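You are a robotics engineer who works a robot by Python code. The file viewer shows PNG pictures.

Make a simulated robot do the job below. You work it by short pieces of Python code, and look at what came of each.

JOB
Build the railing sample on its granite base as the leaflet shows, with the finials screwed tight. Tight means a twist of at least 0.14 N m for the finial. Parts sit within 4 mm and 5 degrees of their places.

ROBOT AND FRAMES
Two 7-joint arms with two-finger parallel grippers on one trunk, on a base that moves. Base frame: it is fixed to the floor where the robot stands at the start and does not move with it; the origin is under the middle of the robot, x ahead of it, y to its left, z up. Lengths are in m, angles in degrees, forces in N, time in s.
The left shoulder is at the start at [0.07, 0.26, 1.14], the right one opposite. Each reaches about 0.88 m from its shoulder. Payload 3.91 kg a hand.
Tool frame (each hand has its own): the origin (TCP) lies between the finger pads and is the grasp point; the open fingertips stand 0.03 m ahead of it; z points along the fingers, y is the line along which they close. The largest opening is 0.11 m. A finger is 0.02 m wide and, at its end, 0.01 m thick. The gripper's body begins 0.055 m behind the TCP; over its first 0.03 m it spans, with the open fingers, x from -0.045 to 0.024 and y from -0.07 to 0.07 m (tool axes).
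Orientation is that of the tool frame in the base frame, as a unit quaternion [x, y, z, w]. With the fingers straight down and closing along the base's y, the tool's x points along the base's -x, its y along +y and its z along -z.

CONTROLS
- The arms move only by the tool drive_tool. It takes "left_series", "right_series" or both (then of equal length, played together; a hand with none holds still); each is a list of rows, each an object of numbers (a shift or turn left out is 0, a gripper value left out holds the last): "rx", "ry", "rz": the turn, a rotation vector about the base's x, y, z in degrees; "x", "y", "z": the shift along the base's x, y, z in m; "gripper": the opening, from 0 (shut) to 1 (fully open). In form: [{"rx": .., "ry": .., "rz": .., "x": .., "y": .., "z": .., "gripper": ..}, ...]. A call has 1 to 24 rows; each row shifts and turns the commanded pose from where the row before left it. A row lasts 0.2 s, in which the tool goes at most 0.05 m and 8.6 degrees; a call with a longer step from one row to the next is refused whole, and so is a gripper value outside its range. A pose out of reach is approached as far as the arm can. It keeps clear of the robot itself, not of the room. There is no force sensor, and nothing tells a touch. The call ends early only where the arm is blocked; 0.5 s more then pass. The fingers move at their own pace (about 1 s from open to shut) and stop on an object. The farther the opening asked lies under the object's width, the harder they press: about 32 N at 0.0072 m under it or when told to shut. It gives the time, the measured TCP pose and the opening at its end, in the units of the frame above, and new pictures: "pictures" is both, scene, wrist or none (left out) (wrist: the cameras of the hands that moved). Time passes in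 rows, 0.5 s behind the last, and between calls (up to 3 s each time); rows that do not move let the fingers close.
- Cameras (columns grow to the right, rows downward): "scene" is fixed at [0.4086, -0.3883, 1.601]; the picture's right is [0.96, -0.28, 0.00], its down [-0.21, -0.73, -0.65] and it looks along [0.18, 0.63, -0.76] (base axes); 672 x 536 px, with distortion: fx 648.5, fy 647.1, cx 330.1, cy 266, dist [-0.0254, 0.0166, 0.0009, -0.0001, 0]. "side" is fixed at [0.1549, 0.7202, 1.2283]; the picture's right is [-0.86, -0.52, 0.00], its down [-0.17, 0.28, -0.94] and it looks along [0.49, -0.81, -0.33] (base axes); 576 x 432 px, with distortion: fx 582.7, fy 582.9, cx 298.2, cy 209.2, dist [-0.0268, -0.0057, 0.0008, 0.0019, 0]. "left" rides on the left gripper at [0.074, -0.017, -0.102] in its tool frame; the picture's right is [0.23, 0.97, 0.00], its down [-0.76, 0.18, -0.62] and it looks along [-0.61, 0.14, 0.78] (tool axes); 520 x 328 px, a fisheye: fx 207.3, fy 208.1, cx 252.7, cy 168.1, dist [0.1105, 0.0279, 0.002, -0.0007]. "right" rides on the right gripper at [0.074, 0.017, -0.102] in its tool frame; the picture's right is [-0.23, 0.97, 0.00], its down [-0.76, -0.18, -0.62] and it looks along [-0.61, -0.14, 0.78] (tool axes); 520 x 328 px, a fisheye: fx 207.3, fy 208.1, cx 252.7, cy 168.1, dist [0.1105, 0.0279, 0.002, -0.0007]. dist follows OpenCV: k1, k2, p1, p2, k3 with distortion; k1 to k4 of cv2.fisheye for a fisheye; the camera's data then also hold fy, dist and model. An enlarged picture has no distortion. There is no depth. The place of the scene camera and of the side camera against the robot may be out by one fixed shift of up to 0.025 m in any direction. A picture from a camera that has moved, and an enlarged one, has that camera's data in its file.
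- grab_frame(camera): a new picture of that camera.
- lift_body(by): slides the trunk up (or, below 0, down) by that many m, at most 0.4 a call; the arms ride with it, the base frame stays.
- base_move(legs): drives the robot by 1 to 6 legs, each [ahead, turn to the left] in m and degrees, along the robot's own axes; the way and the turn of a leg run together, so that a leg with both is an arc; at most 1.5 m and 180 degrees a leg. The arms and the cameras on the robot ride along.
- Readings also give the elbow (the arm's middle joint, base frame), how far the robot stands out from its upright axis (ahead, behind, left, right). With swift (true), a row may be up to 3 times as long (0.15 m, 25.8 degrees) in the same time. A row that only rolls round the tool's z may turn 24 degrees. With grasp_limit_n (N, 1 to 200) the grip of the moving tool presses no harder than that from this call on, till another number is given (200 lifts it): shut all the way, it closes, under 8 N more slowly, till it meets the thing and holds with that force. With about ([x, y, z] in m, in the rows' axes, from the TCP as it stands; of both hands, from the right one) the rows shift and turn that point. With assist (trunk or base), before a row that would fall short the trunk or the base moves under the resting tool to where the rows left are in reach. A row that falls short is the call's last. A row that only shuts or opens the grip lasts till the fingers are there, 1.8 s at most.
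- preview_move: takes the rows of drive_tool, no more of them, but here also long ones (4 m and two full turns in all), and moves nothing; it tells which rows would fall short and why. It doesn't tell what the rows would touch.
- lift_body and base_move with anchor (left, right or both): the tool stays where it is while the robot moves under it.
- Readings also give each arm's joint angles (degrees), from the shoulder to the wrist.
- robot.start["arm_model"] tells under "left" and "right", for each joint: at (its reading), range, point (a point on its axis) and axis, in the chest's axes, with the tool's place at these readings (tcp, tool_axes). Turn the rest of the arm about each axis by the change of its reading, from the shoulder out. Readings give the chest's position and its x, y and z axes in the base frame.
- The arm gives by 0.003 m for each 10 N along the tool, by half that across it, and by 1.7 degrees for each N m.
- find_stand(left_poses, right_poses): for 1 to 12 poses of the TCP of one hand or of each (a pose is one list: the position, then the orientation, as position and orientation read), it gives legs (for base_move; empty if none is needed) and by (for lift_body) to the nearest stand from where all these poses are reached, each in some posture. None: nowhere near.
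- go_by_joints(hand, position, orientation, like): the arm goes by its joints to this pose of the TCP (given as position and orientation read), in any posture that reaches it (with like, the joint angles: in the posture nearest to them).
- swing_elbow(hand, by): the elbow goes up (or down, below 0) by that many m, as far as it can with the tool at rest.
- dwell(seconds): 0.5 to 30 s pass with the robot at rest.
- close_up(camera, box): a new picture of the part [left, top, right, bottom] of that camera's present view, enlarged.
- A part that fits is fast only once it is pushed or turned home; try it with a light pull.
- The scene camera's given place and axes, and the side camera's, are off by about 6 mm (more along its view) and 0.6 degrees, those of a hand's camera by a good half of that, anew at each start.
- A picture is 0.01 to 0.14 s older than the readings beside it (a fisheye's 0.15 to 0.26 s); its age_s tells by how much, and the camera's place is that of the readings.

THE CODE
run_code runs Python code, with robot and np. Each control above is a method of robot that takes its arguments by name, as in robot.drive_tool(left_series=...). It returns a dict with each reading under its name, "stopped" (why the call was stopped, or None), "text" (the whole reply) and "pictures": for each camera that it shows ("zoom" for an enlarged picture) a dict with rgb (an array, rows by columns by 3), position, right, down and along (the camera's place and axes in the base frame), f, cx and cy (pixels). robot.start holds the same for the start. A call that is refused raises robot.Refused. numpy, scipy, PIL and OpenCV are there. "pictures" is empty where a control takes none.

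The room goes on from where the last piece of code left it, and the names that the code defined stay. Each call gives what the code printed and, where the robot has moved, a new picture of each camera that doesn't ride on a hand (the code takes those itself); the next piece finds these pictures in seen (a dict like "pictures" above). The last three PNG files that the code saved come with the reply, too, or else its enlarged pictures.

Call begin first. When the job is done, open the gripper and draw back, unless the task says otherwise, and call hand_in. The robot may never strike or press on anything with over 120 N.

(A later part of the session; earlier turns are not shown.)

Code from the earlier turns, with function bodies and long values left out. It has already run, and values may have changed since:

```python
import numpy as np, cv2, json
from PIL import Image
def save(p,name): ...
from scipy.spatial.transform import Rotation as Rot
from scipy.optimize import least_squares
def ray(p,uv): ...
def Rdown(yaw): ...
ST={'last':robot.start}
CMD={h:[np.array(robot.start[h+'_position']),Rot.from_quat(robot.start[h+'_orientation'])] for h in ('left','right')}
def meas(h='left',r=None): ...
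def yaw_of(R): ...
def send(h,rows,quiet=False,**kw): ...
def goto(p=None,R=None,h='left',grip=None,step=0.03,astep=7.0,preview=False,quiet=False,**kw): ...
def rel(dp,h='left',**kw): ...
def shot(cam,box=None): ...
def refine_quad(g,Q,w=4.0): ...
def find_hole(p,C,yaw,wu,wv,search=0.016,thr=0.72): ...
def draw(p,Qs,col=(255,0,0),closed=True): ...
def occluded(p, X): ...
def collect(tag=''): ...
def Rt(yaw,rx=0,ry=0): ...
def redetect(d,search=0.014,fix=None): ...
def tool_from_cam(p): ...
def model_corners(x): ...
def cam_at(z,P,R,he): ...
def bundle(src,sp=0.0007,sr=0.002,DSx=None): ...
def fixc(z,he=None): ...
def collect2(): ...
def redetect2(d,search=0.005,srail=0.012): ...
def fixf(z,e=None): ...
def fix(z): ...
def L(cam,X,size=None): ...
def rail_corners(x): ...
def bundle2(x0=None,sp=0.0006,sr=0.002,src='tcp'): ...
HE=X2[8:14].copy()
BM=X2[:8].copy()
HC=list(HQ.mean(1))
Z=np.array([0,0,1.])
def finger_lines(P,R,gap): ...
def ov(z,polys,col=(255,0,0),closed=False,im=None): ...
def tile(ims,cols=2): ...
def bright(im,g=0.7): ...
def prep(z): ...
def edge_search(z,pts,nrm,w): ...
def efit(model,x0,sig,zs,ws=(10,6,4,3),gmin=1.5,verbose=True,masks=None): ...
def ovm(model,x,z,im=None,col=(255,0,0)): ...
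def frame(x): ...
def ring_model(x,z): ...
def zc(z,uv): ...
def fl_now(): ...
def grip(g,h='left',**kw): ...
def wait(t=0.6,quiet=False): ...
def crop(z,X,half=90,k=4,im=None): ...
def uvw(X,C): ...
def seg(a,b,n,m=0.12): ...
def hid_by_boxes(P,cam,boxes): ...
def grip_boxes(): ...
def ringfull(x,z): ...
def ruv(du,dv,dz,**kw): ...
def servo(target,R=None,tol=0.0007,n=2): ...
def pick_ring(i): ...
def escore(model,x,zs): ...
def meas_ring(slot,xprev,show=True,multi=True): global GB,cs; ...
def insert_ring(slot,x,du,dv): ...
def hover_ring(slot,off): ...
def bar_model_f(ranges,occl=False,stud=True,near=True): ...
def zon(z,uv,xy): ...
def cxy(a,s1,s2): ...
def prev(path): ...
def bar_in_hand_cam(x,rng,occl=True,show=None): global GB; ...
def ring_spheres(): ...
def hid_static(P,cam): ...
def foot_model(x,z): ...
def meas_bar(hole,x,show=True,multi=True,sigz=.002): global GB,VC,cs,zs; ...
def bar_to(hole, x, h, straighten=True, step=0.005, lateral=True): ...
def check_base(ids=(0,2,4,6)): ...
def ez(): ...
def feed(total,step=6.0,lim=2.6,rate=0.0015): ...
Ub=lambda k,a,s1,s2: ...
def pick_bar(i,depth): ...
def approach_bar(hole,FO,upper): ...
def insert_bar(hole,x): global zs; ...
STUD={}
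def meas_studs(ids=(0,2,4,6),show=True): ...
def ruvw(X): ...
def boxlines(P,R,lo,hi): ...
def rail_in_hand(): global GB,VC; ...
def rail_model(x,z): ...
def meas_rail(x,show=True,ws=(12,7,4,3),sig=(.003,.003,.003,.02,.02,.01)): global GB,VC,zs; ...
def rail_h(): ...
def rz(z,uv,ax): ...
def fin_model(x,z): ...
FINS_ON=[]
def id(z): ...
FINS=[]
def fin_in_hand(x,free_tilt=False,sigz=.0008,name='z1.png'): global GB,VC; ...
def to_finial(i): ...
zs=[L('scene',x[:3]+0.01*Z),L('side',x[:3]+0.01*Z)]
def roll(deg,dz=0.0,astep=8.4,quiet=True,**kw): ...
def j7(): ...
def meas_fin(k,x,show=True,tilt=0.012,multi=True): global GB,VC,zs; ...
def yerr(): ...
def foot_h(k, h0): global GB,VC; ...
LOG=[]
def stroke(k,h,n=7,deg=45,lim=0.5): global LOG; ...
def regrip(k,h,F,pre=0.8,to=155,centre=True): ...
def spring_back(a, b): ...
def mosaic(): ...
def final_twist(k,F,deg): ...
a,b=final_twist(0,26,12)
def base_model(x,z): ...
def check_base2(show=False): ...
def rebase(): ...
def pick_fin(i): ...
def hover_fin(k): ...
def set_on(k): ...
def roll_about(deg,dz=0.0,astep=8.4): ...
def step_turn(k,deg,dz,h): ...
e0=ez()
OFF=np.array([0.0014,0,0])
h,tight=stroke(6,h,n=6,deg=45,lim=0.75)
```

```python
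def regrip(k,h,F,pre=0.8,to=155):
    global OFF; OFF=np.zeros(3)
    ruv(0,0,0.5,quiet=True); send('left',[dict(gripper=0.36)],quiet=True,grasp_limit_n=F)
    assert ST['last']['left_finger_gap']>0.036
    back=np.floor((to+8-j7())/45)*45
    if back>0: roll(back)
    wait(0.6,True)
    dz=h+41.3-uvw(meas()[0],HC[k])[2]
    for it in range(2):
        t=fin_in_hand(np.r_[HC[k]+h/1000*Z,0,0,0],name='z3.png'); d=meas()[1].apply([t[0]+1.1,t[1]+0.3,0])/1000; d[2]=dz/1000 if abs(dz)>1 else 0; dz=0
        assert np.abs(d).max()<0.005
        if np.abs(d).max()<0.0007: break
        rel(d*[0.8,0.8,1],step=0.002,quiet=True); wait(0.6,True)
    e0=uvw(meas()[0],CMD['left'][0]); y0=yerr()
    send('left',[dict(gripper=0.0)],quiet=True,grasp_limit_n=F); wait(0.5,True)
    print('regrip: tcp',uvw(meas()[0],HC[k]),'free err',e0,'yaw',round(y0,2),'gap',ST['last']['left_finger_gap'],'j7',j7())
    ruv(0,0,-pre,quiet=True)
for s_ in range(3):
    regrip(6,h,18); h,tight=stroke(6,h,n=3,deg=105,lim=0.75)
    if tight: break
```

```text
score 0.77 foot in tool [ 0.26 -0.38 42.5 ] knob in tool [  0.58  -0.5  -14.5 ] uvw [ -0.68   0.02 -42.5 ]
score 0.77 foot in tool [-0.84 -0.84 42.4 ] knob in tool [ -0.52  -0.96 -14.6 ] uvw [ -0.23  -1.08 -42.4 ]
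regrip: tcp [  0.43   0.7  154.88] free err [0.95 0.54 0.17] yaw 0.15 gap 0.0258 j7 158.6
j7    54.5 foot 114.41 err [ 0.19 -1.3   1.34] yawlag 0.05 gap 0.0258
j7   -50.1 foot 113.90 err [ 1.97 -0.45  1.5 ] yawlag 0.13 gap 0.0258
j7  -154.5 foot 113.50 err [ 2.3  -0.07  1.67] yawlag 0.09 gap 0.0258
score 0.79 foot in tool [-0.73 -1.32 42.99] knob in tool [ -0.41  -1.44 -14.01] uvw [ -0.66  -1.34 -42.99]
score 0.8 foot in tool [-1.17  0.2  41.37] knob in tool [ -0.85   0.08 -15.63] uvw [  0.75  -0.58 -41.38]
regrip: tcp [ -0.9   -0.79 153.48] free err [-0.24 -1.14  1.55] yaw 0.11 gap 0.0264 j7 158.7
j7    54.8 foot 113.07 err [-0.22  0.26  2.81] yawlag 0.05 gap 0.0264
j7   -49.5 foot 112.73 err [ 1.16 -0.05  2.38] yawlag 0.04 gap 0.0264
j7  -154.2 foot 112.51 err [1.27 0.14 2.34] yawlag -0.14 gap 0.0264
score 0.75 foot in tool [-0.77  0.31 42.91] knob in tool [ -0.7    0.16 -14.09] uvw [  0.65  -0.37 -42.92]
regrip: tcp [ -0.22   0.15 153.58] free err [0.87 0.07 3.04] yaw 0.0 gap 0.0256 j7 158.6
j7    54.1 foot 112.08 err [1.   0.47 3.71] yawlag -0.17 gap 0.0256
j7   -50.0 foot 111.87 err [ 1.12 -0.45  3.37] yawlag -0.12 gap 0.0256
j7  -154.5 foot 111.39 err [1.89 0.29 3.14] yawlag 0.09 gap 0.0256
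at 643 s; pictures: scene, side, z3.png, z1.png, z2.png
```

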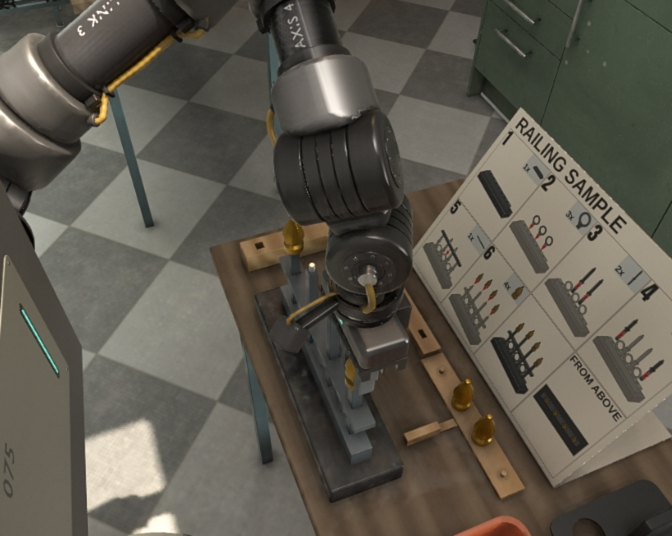

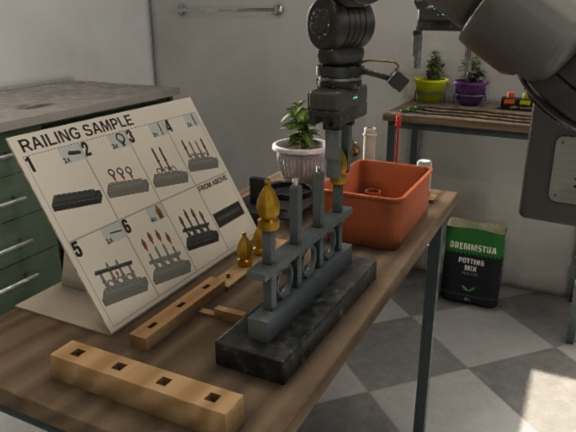

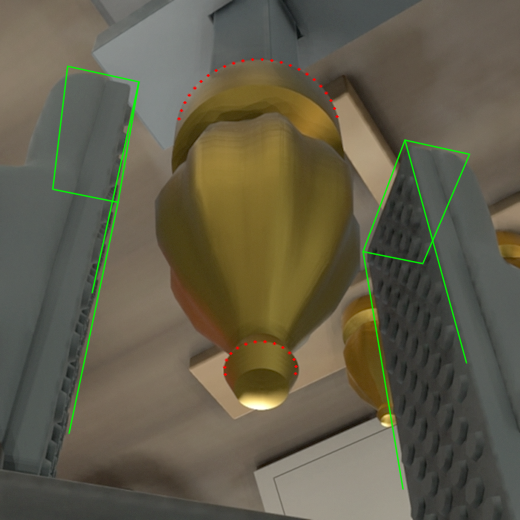

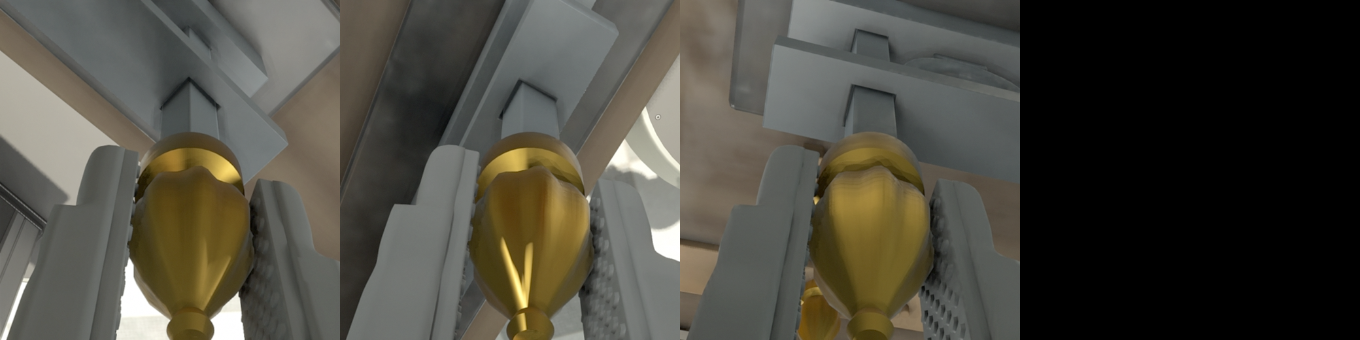

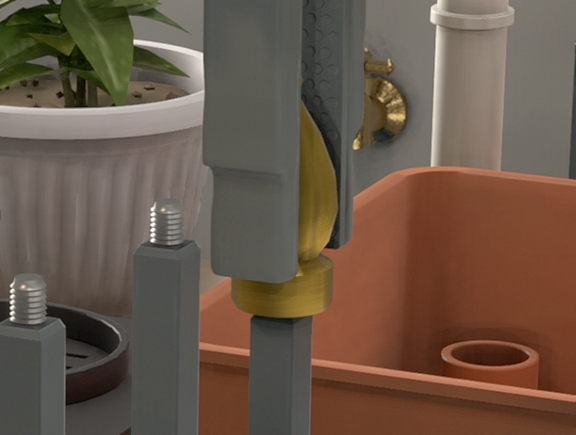

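```python
def seat(k,h,first,deg=15,n=10):
    global LOG; LOG=[]
    if first>0: h=step_turn(k,first,-1.25*first/360,h)
    for i in range(n):
        if j7()-deg<-152: break
        h=step_turn(k,deg,-0.02,h)
        if len(LOG)>=3 and np.mean([l[4] for l in LOG[-3:]])>0.36 and min(l[4] for l in LOG[-2:])>0.25: break
    save(tile([cv2.resize(bright(l[3]['rgb']),(340,340)) for l in LOG[-12:]],4),'z1.png'); save(bright(LOG[-1][2]['rgb']),'z2.png')
    return h
regrip(6,h,20,pre=0.5); h=seat(6,h,150)
```

```text
score 0.77 foot in tool [-1.    0.88 43.65] knob in tool [ -0.78   0.8  -13.35] uvw [  1.17  -0.01 -43.66]
score 0.8 foot in tool [-1.4  -0.85 41.29] knob in tool [ -1.18  -0.93 -15.71] uvw [  0.23  -1.52 -41.3 ]
regrip: tcp [ -0.49   0.58 150.98] free err [0.01 0.07 3.93] yaw -0.1 gap 0.0262 j7 158.5
j7     9.6 foot 110.63 err [ 0.3  -0.05  4.35] yawlag 0.06 gap 0.0262
j7    -5.3 foot 110.44 err [ 1.18 -0.33  4.57] yawlag 0.21 gap 0.0262
j7   -20.1 foot 110.34 err [ 1.18 -0.33  4.59] yawlag 0.15 gap 0.0262
j7   -35.4 foot 110.54 err [ 1.33 -0.94  4.51] yawlag -0.04 gap 0.0262
j7   -50.1 foot 110.30 err [ 0.78 -0.29  4.53] yawlag 0.13 gap 0.0262
j7   -64.8 foot 110.23 err [ 0.86 -0.6   4.75] yawlag 0.12 gap 0.0256
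j7   -79.8 foot 110.42 err [ 1.24 -0.83  4.97] yawlag 0.27 gap 0.0256
j7   -94.3 foot 110.61 err [ 0.55 -0.68  5.19] yawlag 0.43 gap 0.0261
j7  -109.4 foot 110.57 err [ 0.36 -1.76  6.51] yawlag 0.04 gap 0.0258
j7  -124.3 foot 110.42 err [ 1.89 -1.49  6.03] yawlag 0.16 gap 0.0264
j7  -139.4 foot 110.45 err [ 1.54 -0.86  5.95] yawlag 0.20 gap 0.0256
at 675 s; pictures: scene, side, z3.png, z1.png, z2.png
```

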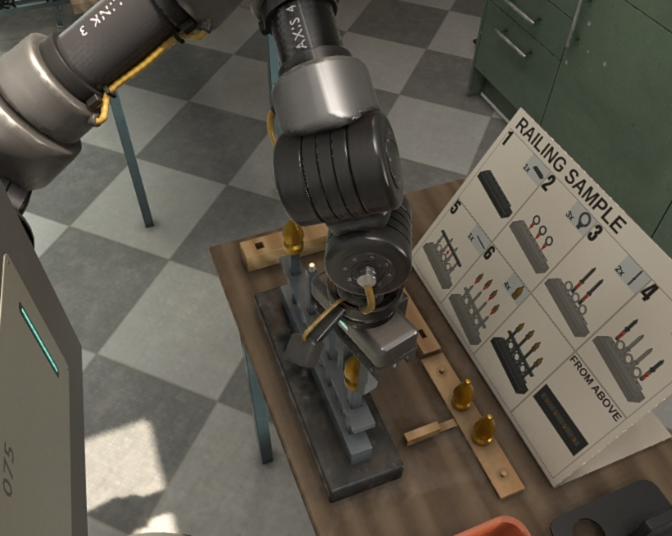

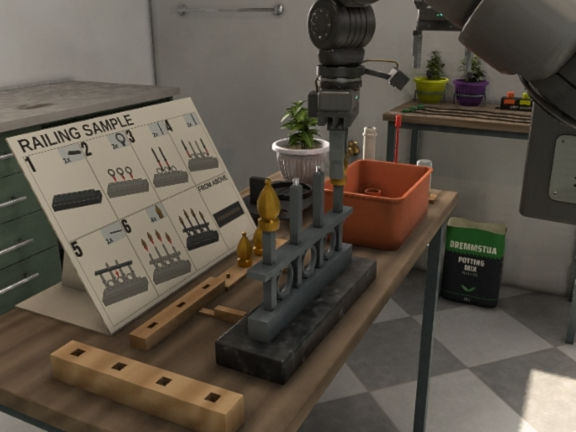

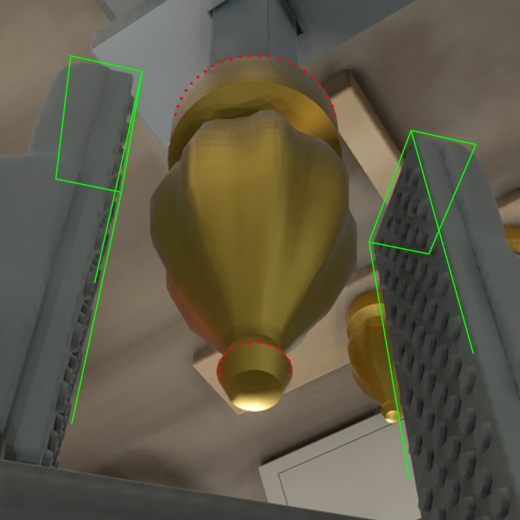

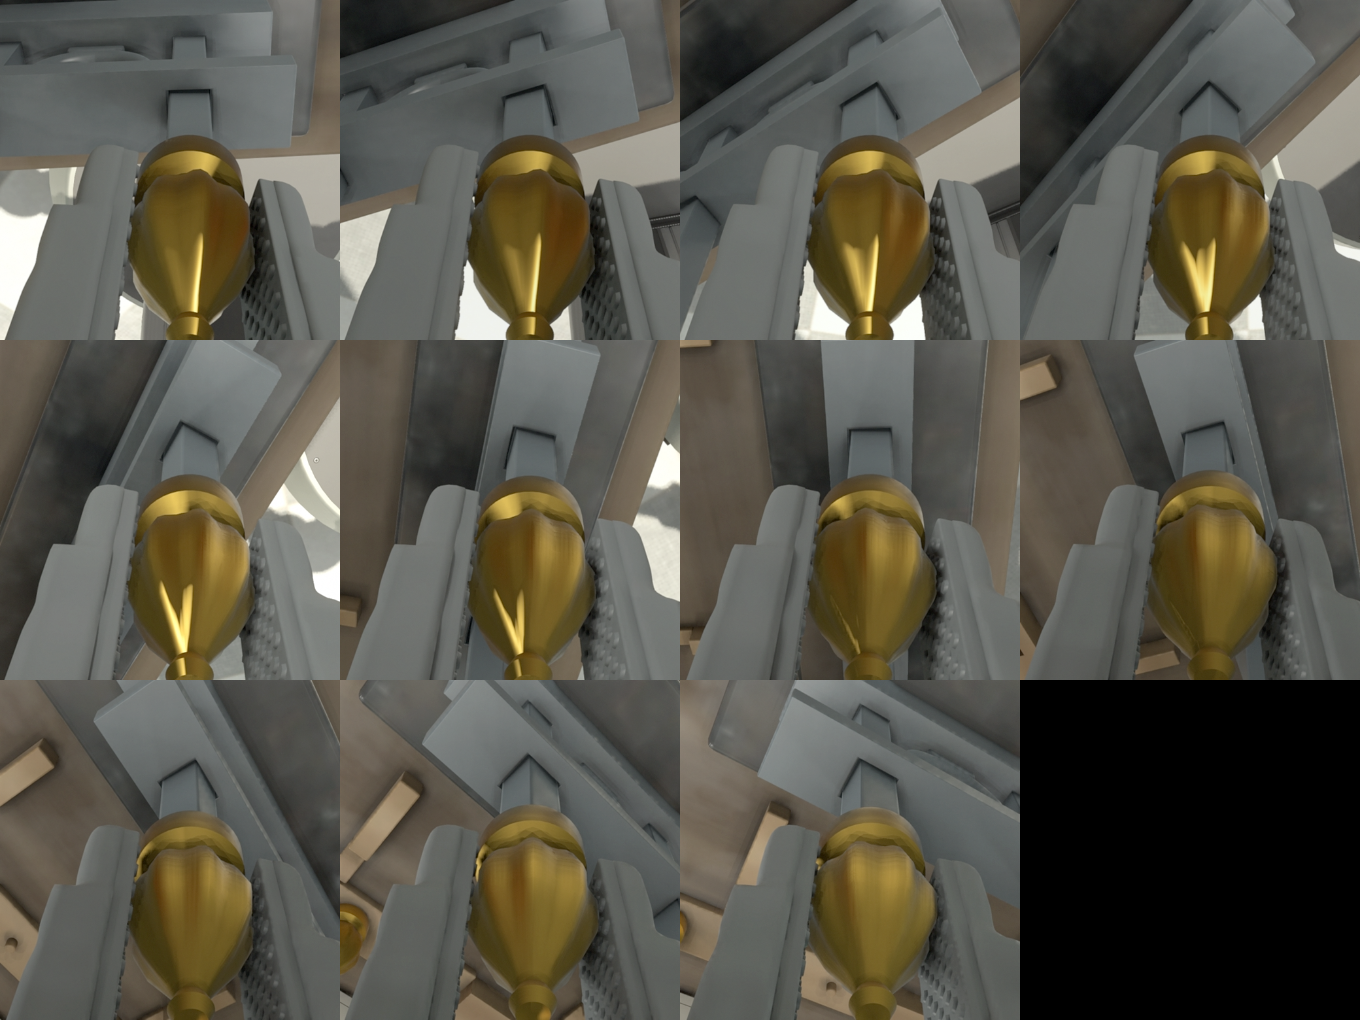

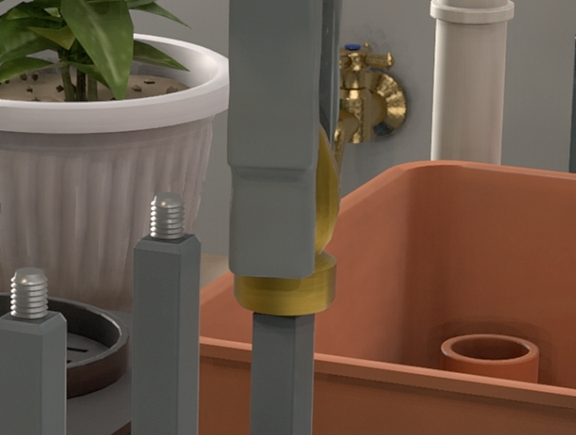

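```python
def spring_back(a,b):
    A=[];B=[];D=[]; P0,R0=a[0]['tcp']
    for za,zb_ in zip(a,b):
        ga=cv2.GaussianBlur(cv2.cvtColor(bright(za['rgb']),cv2.COLOR_RGB2GRAY),(0,0),1); gb=cv2.GaussianBlur(cv2.cvtColor(bright(zb_['rgb']),cv2.COLOR_RGB2GRAY),(0,0),1)
        p=cv2.goodFeaturesToTrack(ga,50,0.03,16,blockSize=9)
        if p is None: continue
        q,st,er=cv2.calcOpticalFlowPyrLK(ga,gb,p,None,winSize=(31,31),maxLevel=3); p2,st2,_=cv2.calcOpticalFlowPyrLK(gb,ga,q,None,winSize=(31,31),maxLevel=3)
        ok=(st[:,0]==1)&(st2[:,0]==1)&(np.linalg.norm(p-p2,axis=2)[:,0]<0.3)
        ca=cam_at(za,P0,R0,HE); cb=cam_at(zb_,P0,R0,HE)
        for u,v in zip(p[ok,0],q[ok,0]):
            o,d=ray(ca,u); dist=2.5
            if d[2]<-0.05:
                t=(0.80-o[2])/d[2]; X=o+t*d; dist=min(t,0.45) if (X[0]>0.44 and -0.65<X[1]<0.4) else min(-o[2]/d[2],2.5)
            A.append(d); B.append(ray(cb,v)[1]); D.append(dist)
    A=np.array(A);B=np.array(B);D=np.array(D)
    def res(x):
        X=A*D[:,None]-x[3:]; X/=np.linalg.norm(X,axis=1)[:,None]; return np.r_[(Rot.from_rotvec(x[:3]).apply(B)-X).ravel()/0.0005,x[3:]/0.003]
    s=least_squares(res,np.zeros(6),x_scale=1e-3,loss='soft_l1'); s=least_squares(res,s.x,x_scale=1e-3,loss='cauchy')
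    return np.degrees(s.x[:3]),s.x[3:]*1000,len(A),np.degrees(np.median(np.abs(s.fun[:-3]))*0.0005)
print('first finial, refit',spring_back(a,b))
def final_twist(k,F,deg):
    send('left',[dict(gripper=0.0)]+[dict(x=0.)]*2,quiet=True,grasp_limit_n=F)
    roll(-deg,astep=3); y1=yerr(); q1=j7(); g=ST['last']['left_finger_gap']; a=mosaic()
    send('left',[dict(gripper=0.36)],quiet=True); wait(0.5,True); b=mosaic(); y2=yerr()
    rv,tr,n,e=spring_back(a,b)
    print(f'gap {g} readings: yaw lag {y1:.2f}->{y2:.2f}, j7 {q1}->{j7()}; camera spring-back {rv.round(3)} shift {tr.round(1)} (n {n}, err {e:.3f}) => twist {-rv[2]/1.7:.3f} N m')
    return a,b
a2,b2=final_twist(6,32,12)
save(tile([cv2.resize(bright(z['rgb']),(340,340)) for z in a2],3),'z1.png')
```

```text
first finial, refit (array([-0.1419, -0.3768, -3.1562]), array([-3.2195,  0.6989, -0.2616]), 116, np.float64(0.01681280130591013))
gap 0.0258 readings: yaw lag 0.65->0.07, j7 -150.8->-151.5; camera spring-back [-0.039 -0.066 -3.354] shift [-1.7  4.7  0. ] (n 89, err 0.028) => twist 1.973 N m
at 679 s; pictures: scene, side, z1.png
```

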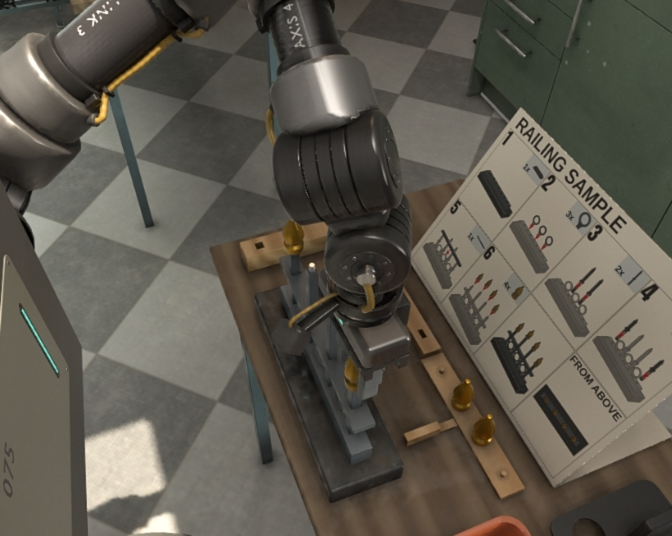

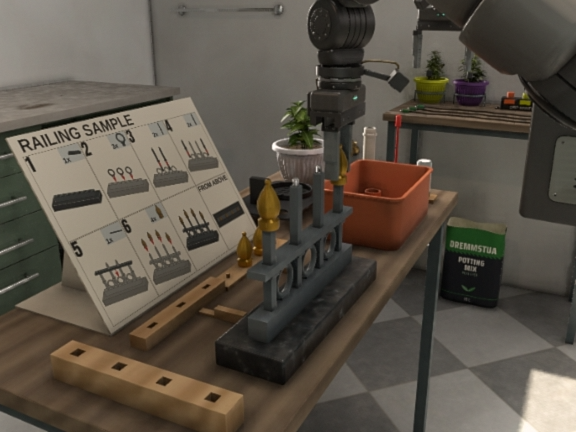

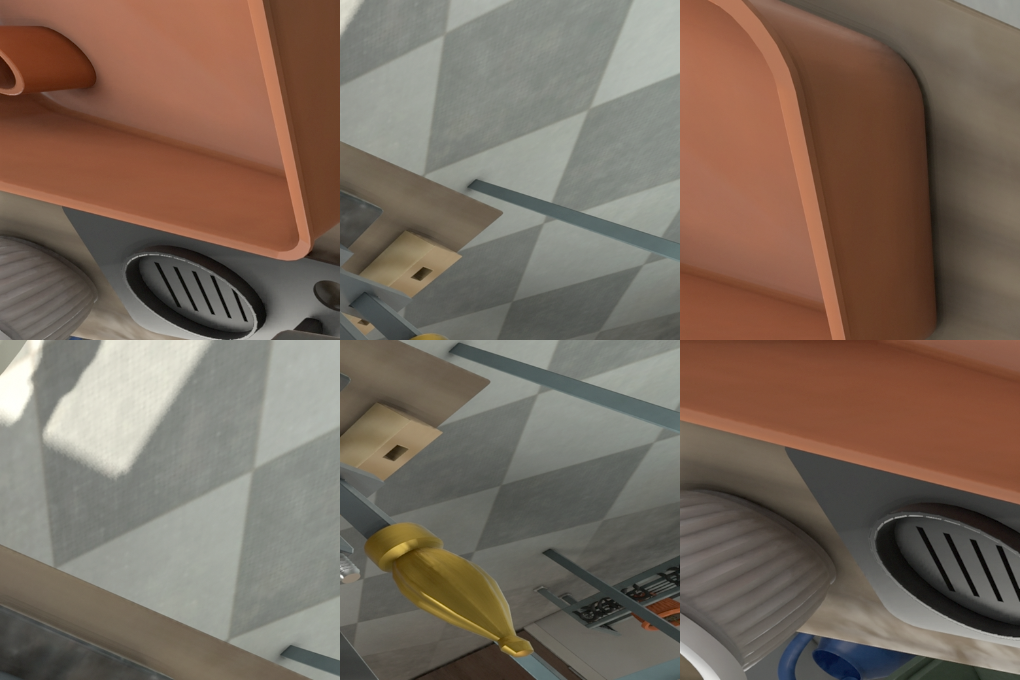

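```python
def final_twist(k,F,deg,pause=0.5):
    send('left',[dict(gripper=0.0)]+[dict(x=0.)]*2,quiet=True,grasp_limit_n=F)
    roll(-deg,astep=2); y0=yerr(); wait(pause,True); y1=yerr(); q1=j7(); g=ST['last']['left_finger_gap']; a=mosaic()
    send('left',[dict(gripper=0.36)],quiet=True); wait(0.6,True); b=mosaic(); y2=yerr()
    rv,tr,n,e=spring_back(a,b)
    print(f'gap {g} readings: yaw lag {y0:.2f},{y1:.2f}->{y2:.2f}, j7 {q1}->{j7()}; camera spring-back {rv.round(3)} shift {tr.round(1)} (n {n}, err {e:.3f}) => twist {-rv[2]/1.7:.3f} N m')
    return a,b
regrip(6,110.4,32,pre=0,to=-60)
a2,b2=final_twist(6,32,14)
save(bright(L('side',HC[6]+0.13*Z)['rgb']),'z1.png')
```

```text
score 0.76 foot in tool [-0.59  0.08 42.93] knob in tool [ -0.36   0.18 -14.07] uvw [ -0.17   0.41 -42.94]
regrip: tcp [ -1.39  -0.65 152.08] free err [-1.22 -1.43  5.75] yaw -0.21 gap 0.0258 j7 -62.1
gap 0.0255 readings: yaw lag -0.15,-0.15->-0.15, j7 -76.0->-76.1; camera spring-back [0.006 0.007 0.022] shift [ 0.5 -0.3 -0.3] (n 284, err 0.003) => twist -0.013 N m
at 690 s; pictures: scene, side, z3.png, z1.png
```

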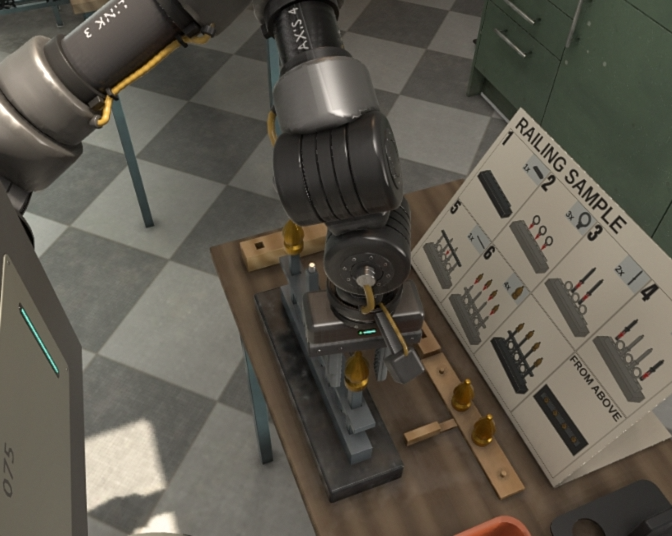

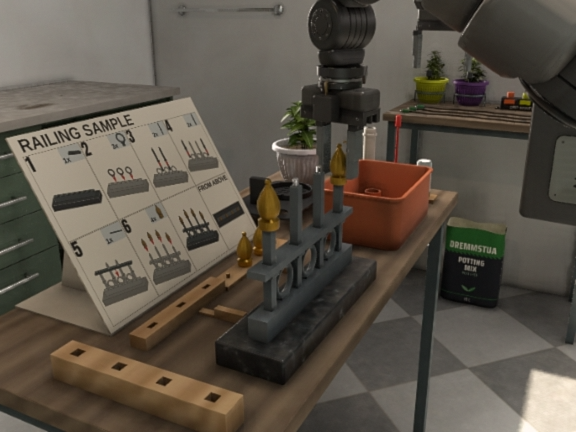

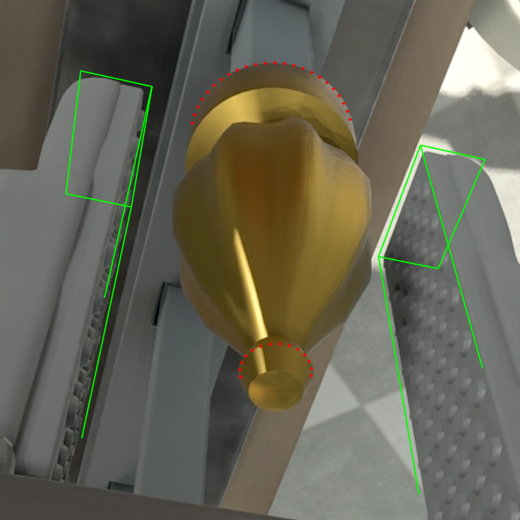

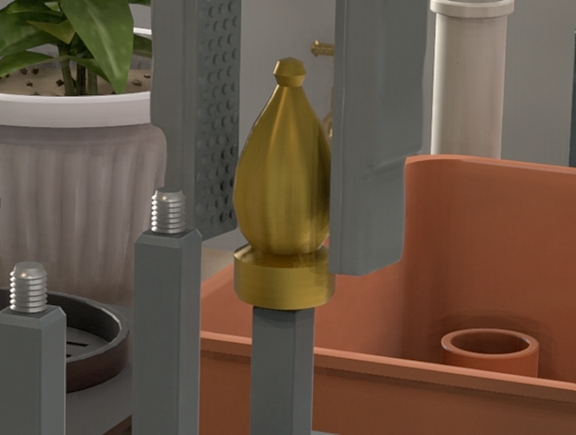

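```python
before=np.array(Image.open('z3.png'))[...,:3]
roll(14); wait(0.8)
t=fin_in_hand(np.r_[HC[6]+0.1104*Z,0,0,0],name='z3.png'); after=np.array(Image.open('z3.png'))[...,:3]
k2=lambda im: cv2.resize(im[30:330,120:420],(660,660),interpolation=cv2.INTER_CUBIC)
save(np.hstack([k2(before),k2(after)]),'z1.png')
```

```text
[691.2] left p=[ 0.5321 -0.0485  1.0172] err_mm=[1.5 0.2 4.2] rot_err=[-0.09  0.08 -0.12] yaw=97.4 gap=0.0395 q=[122.3, 9.4, -112.8, 120.1, -59.3, 19.4, -62.3] stop=None
score 0.72 foot in tool [-0.37  1.69 42.11] knob in tool [ -0.29   1.78 -14.89] uvw [ -1.77   0.23 -42.1 ]
at 691 s; pictures: scene, side, z3.png, z1.png
```

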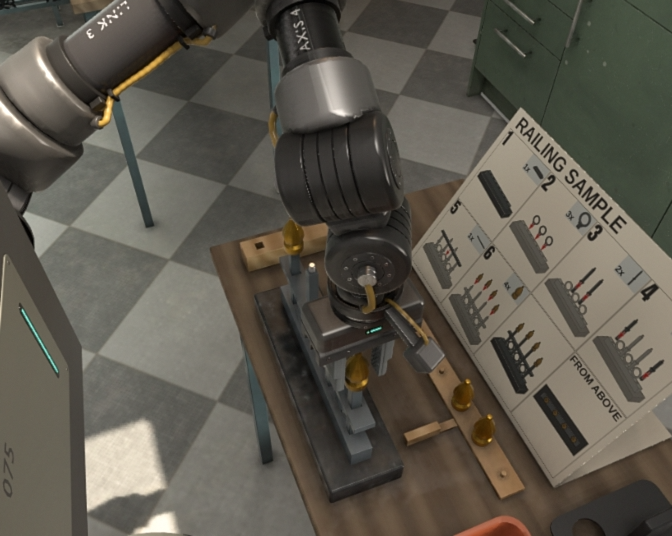

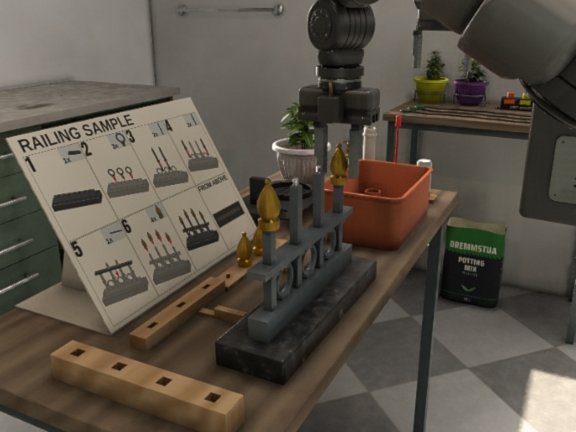

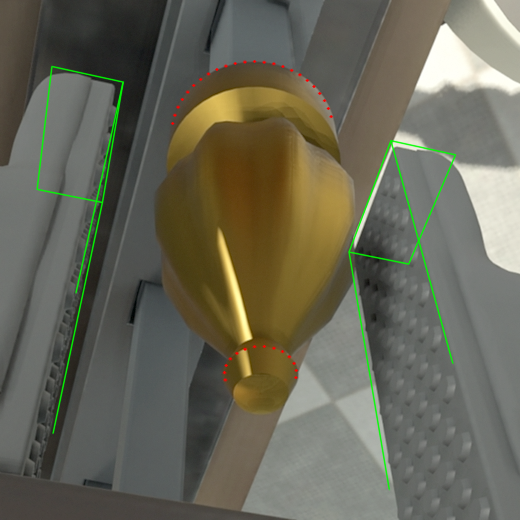

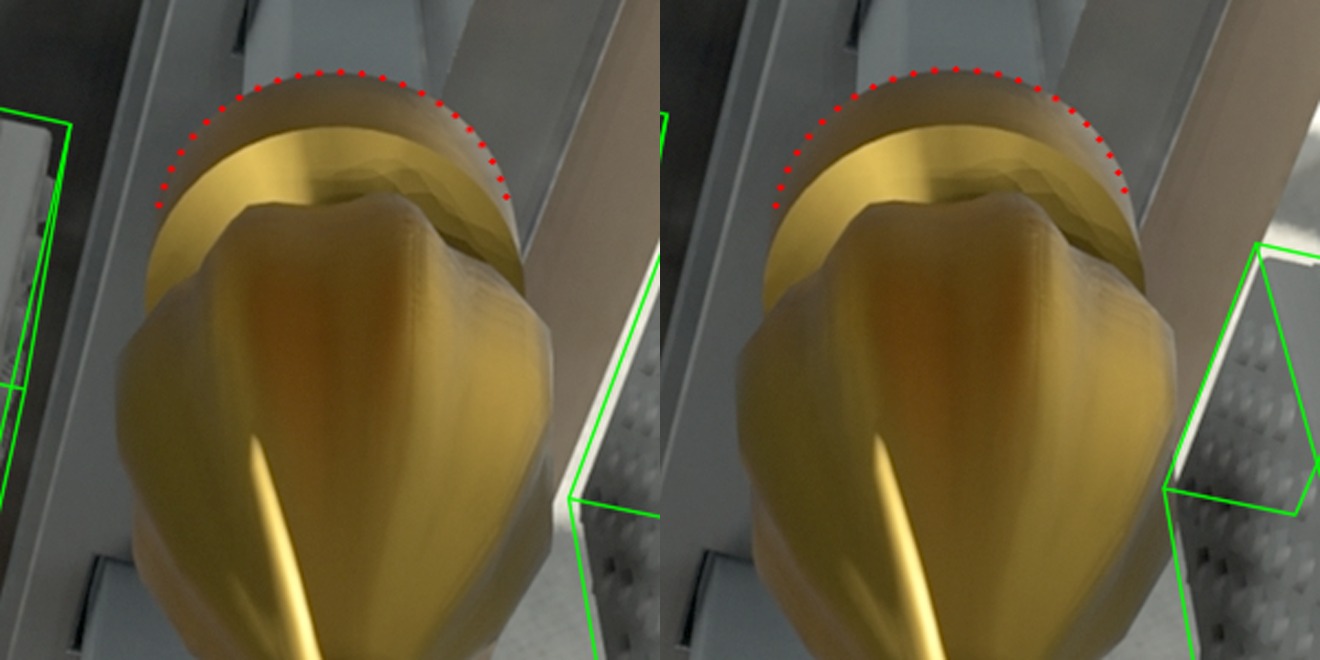

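```python
d=meas()[1].apply([t[0]+1.1,t[1]+0.3,0])/1000; d[2]=0; rel(d*0.7,quiet=True)
roll(-14); wait(0.5,True)
for deg in (3,5):
    a2,b2=final_twist(6,32,deg); roll(deg); wait(0.5,True)
save(tile([cv2.resize(bright(z['rgb']),(340,340)) for z in a2],3),'z1.png')
```

```text
gap 0.0253 readings: yaw lag 0.42,0.17->-0.32, j7 -78.7->-79.2; camera spring-back [-0.007  0.009 -0.513] shift [-0.5 -0.3 -0.1] (n 253, err 0.005) => twist 0.302 N m
gap 0.0253 readings: yaw lag 0.22,0.22->-0.27, j7 -80.3->-80.8; camera spring-back [-0.008  0.026 -0.528] shift [-0.7 -1.4 -0.2] (n 244, err 0.005) => twist 0.310 N m
at 702 s; pictures: scene, side, z1.png
```

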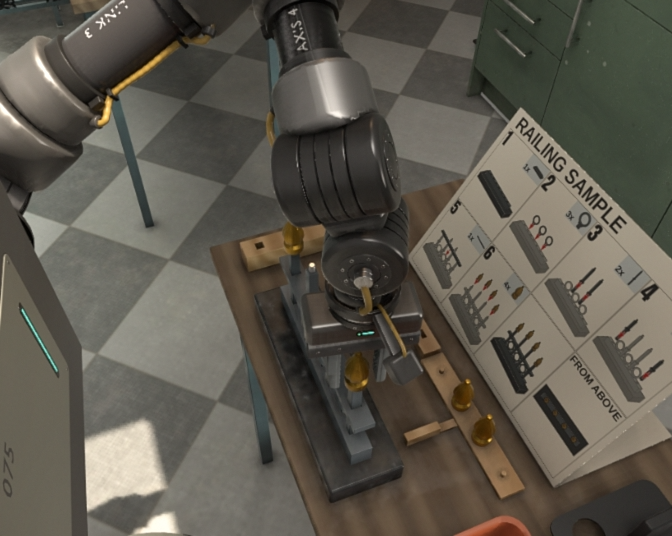

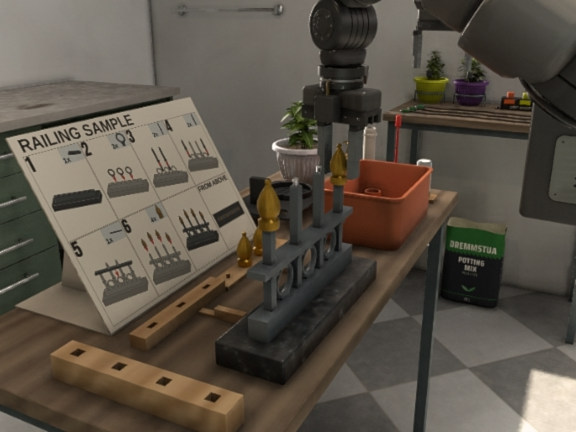

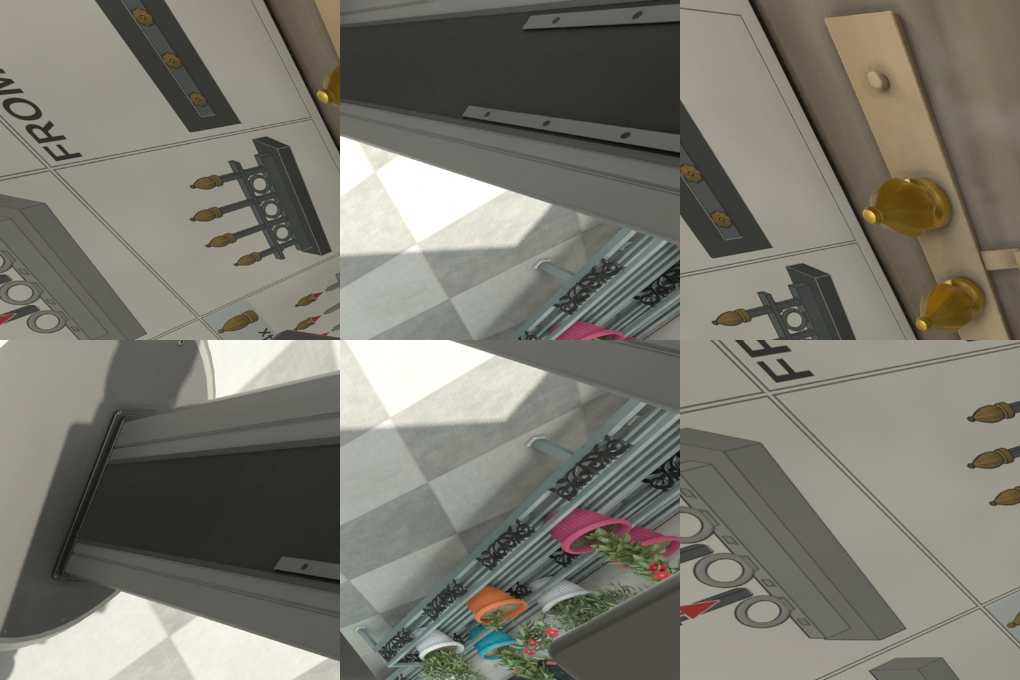

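```python
def leave(k,h0):
    CMD['left'][0]=CMD['left'][0]+np.array([0,0,ez()/1000])
    goto((CMD['left'][0][0],CMD['left'][0][1],1.125),step=0.018,quiet=True)
    if (k,h0) not in FINS_ON: FINS_ON.append((k,h0))
def final_twist(k,F,deg,pause=0.5):
    send('left',[dict(gripper=0.0)]+[dict(x=0.)]*2,quiet=True,grasp_limit_n=F)
    roll(-deg,astep=2); wait(pause,True); y1=yerr(); q1=j7(); g=ST['last']['left_finger_gap']; a=mosaic()
    send('left',[dict(gripper=0.36)],quiet=True); wait(0.6,True); b=mosaic(); y2=yerr()
    rv,tr,n,e=spring_back(a,b)
    print(f'gap {g} readings: yaw lag {y1:.2f}->{y2:.2f}, j7 {q1}->{j7()}; camera spring-back {rv.round(3)} shift {tr.round(1)} (n {n}, err {e:.3f}) => twist {-rv[2]/1.7:.3f} N m')
    return -rv[2]/1.7
def centre_on(k,h):
    dz=h+41.3-uvw(meas()[0],HC[k])[2]
    for it in range(2):
        t=fin_in_hand(np.r_[HC[k]+h/1000*Z,0,0,0],name='z3.png'); d=meas()[1].apply([t[0]+1.1,t[1]+0.3,0])/1000; d[2]=dz/1000 if abs(dz)>1 else 0; dz=0
        assert np.abs(d).max()<0.005
        if np.abs(d).max()<0.0007: break
        rel(d*[0.8,0.8,1],step=0.002,quiet=True); wait(0.6,True)
def prove(k,n=5):
    out=[]
    for i in range(n):
        out.append(final_twist(k,32,7))
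        if out[-1]>0.24: break
    return out
leave(6,0.110)
goto((HC[0][0],HC[0][1],1.125),Rdown(97),quiet=True); wait(0.5,True); rebase()
goto((HC[0][0],HC[0][1],BM[2]+0.152),step=0.012,quiet=True); wait(0.7)
centre_on(0,110.8); print(prove(0))
```

```text
[709.7] left p=[0.5149 0.1643 1.0165] err_mm=[ 1.4 -0.9 -2. ] rot_err=[-0.47 -0.35 -0.35] yaw=96.6 gap=0.0392 q=[128.6, 42.7, -123.5, 135.3, -66.3, 15.3, -84.9] stop=None
score 0.71 foot in tool [-1.83  1.03 41.11] knob in tool [ -1.33   0.73 -15.88] uvw [ -0.87   1.44 -41.13]
score 0.72 foot in tool [-0.89 -0.76 43.64] knob in tool [ -0.38  -1.06 -13.35] uvw [  0.97   0.54 -43.65]
gap 0.0257 readings: yaw lag 0.65->0.00, j7 -90.8->-91.6; camera spring-back [-0.004 -0.03  -0.724] shift [-1.2 -0.   0.2] (n 219, err 0.007) => twist 0.426 N m
[np.float64(0.4257453416509051)]
at 717 s; pictures: scene, side, z3.png
```

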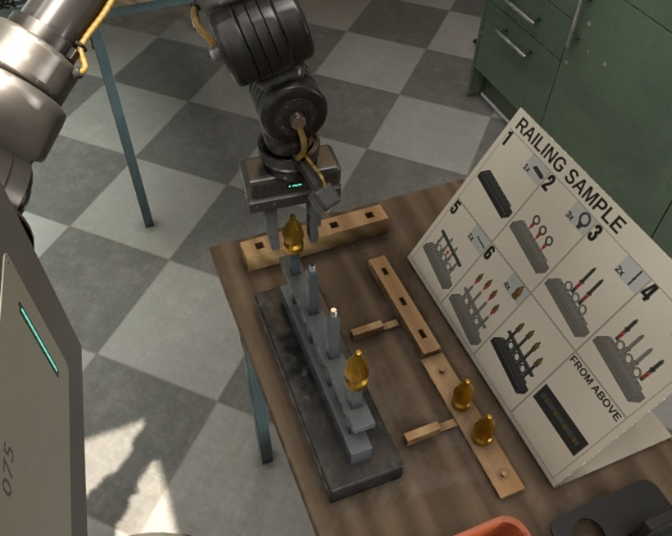

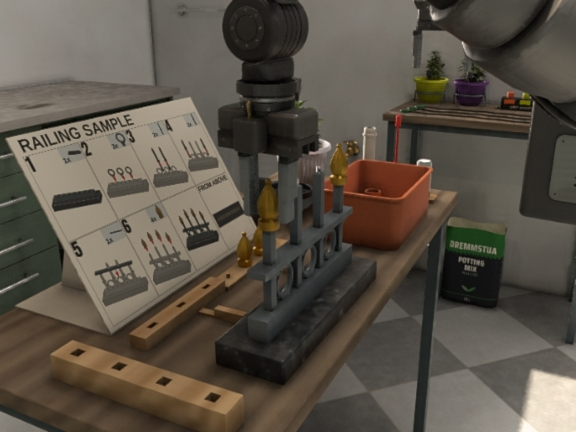

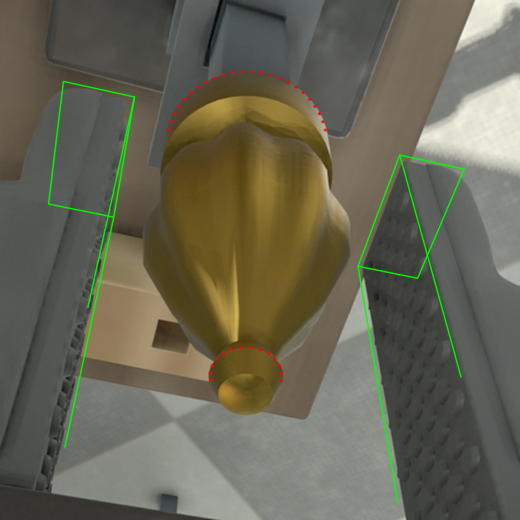

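```python
leave(0,0.110); goto((0.63,0.10,1.125),Rdown(95.6),quiet=True); wait(0.6,True)
meas_studs((2,4),show=False); STUD[4][2]=BM[2]+0.155
def pick_fin(i):
    rebase(); t=to_finial(i)
    for it in range(2):
        dz=FINS[i][2]+0.0412-meas()[0][2]
        d=meas()[1].apply([t[0]+1.2,t[1]+0.3,0])/1000; d[2]=dz if abs(dz)>0.0012 else 0
        assert np.abs(d).max()<0.006
        if np.abs(d).max()<0.0006: break
        rel(d*[0.85,0.85,1],step=0.002,quiet=True); wait(0.6,True); t=fin_in_hand(FINS[i])
    grip(0,grasp_limit_n=25); assert 0.024<ST['last']['left_finger_gap']<0.028
    rel((0,0,0.018),step=0.003,quiet=True)
def hover_fin(k):
    top=0.120 if k in(0,6) else 0.155; zt=1.128
    goto((CMD['left'][0][0],CMD['left'][0][1],zt),quiet=True)
    goto((HC[k][0],HC[k][1],zt),Rdown(94.5),quiet=True); wait(0.5,True); rebase()
    goto((HC[k][0],HC[k][1],BM[2]+top+0.041+0.009),step=0.012,quiet=True); wait(0.7)
    x=meas_fin(k,np.r_[meas()[0]-0.041*Z,0,0,0]); save(tile([ovm(fin_model,x,z) for z in zs]),'z1.png'); return x
pick_fin(1); xf=hover_fin(2); xa=uvw(xf[:3],HC[2]); ta=uvw(meas()[0],HC[2])
roll(180); wait(0.7); xf=meas_fin(2,xf,tilt=0.003); xb2=uvw(xf[:3],HC[2]); tb=uvw(meas()[0],HC[2])
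print('offset along tool x: by command',(xb2[1]-xa[1])/2,'by readings',((xb2-tb)[1]-(xa-ta)[1])/2)
```

```text
2 [ -0.12   0.09 154.83] [-0.2  -0.02] 0.84
4 [  0.08   0.17 154.63] [-1.02  0.13] 0.8
[726.7] left p=[ 0.6973 -0.026   0.8554] err_mm=[0.  0.5 2.4] rot_err=[-0.16 -0.01 -0.17] yaw=95.4 gap=0.0456 q=[99.6, 3.9, -127.4, 77.4, -55.4, 17.0, -98.2] stop=None
score 0.8 foot in tool [ 0.37  1.09 47.54] knob in tool [ 0.53  1.1  -9.46] uvw [ -1.09  -0.52 -47.54]
score 0.82 foot in tool [-2.14 -0.19 41.99] knob in tool [ -1.98  -0.18 -15.01] uvw [  0.16   2.02 -41.99]
score 0.81 foot in tool [-0.86 -0.49 42.93] knob in tool [ -0.62  -0.4  -14.07] uvw [  0.41   0.69 -42.93]
[730.5] left p=[ 0.6959 -0.0275  0.8507] err_mm=[-0.2 -0.4  0.8] rot_err=[-0.25  0.07 -0.17] yaw=95.4 gap=0.0258 q=[99.2, 3.6, -127.5, 77.2, -55.3, 16.7, -98.1] stop=None
[739.2] left p=[0.518  0.0938 1.0714] err_mm=[-1.3  0.2 -0.1] rot_err=[-0.16 -0.01 -0.04] yaw=94.5 gap=0.0258 q=[130.6, 32.8, -112.7, 131.8, -67.7, 25.3, -77.6] stop=None
score 0.61 foot [ -0.31   1.07 162.61] tilt [1.2  0.03] tcp [ -1.26   0.3  204.88] cmd [  0.   0. 205.] j7 -77.6
[744.7] left p=[0.5201 0.0924 1.073 ] err_mm=[ 0.8 -1.2  1.5] rot_err=[ 0.32  0.17 -0.53] yaw=-86.0 gap=0.0258 q=[130.3, 32.3, -112.8, 131.5, -67.9, 25.4, 101.9] stop=None
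score 0.62 foot [ -0.04   0.59 162.28] tilt [ 0.03 -0.34] tcp [  0.72  -1.27 206.48] cmd [  0.   0. 205.] j7 101.9
offset along tool x: by command -0.24000000000000005 by readings 0.5449999999999999
at 745 s; pictures: scene, side, z1.png, z2.png
```

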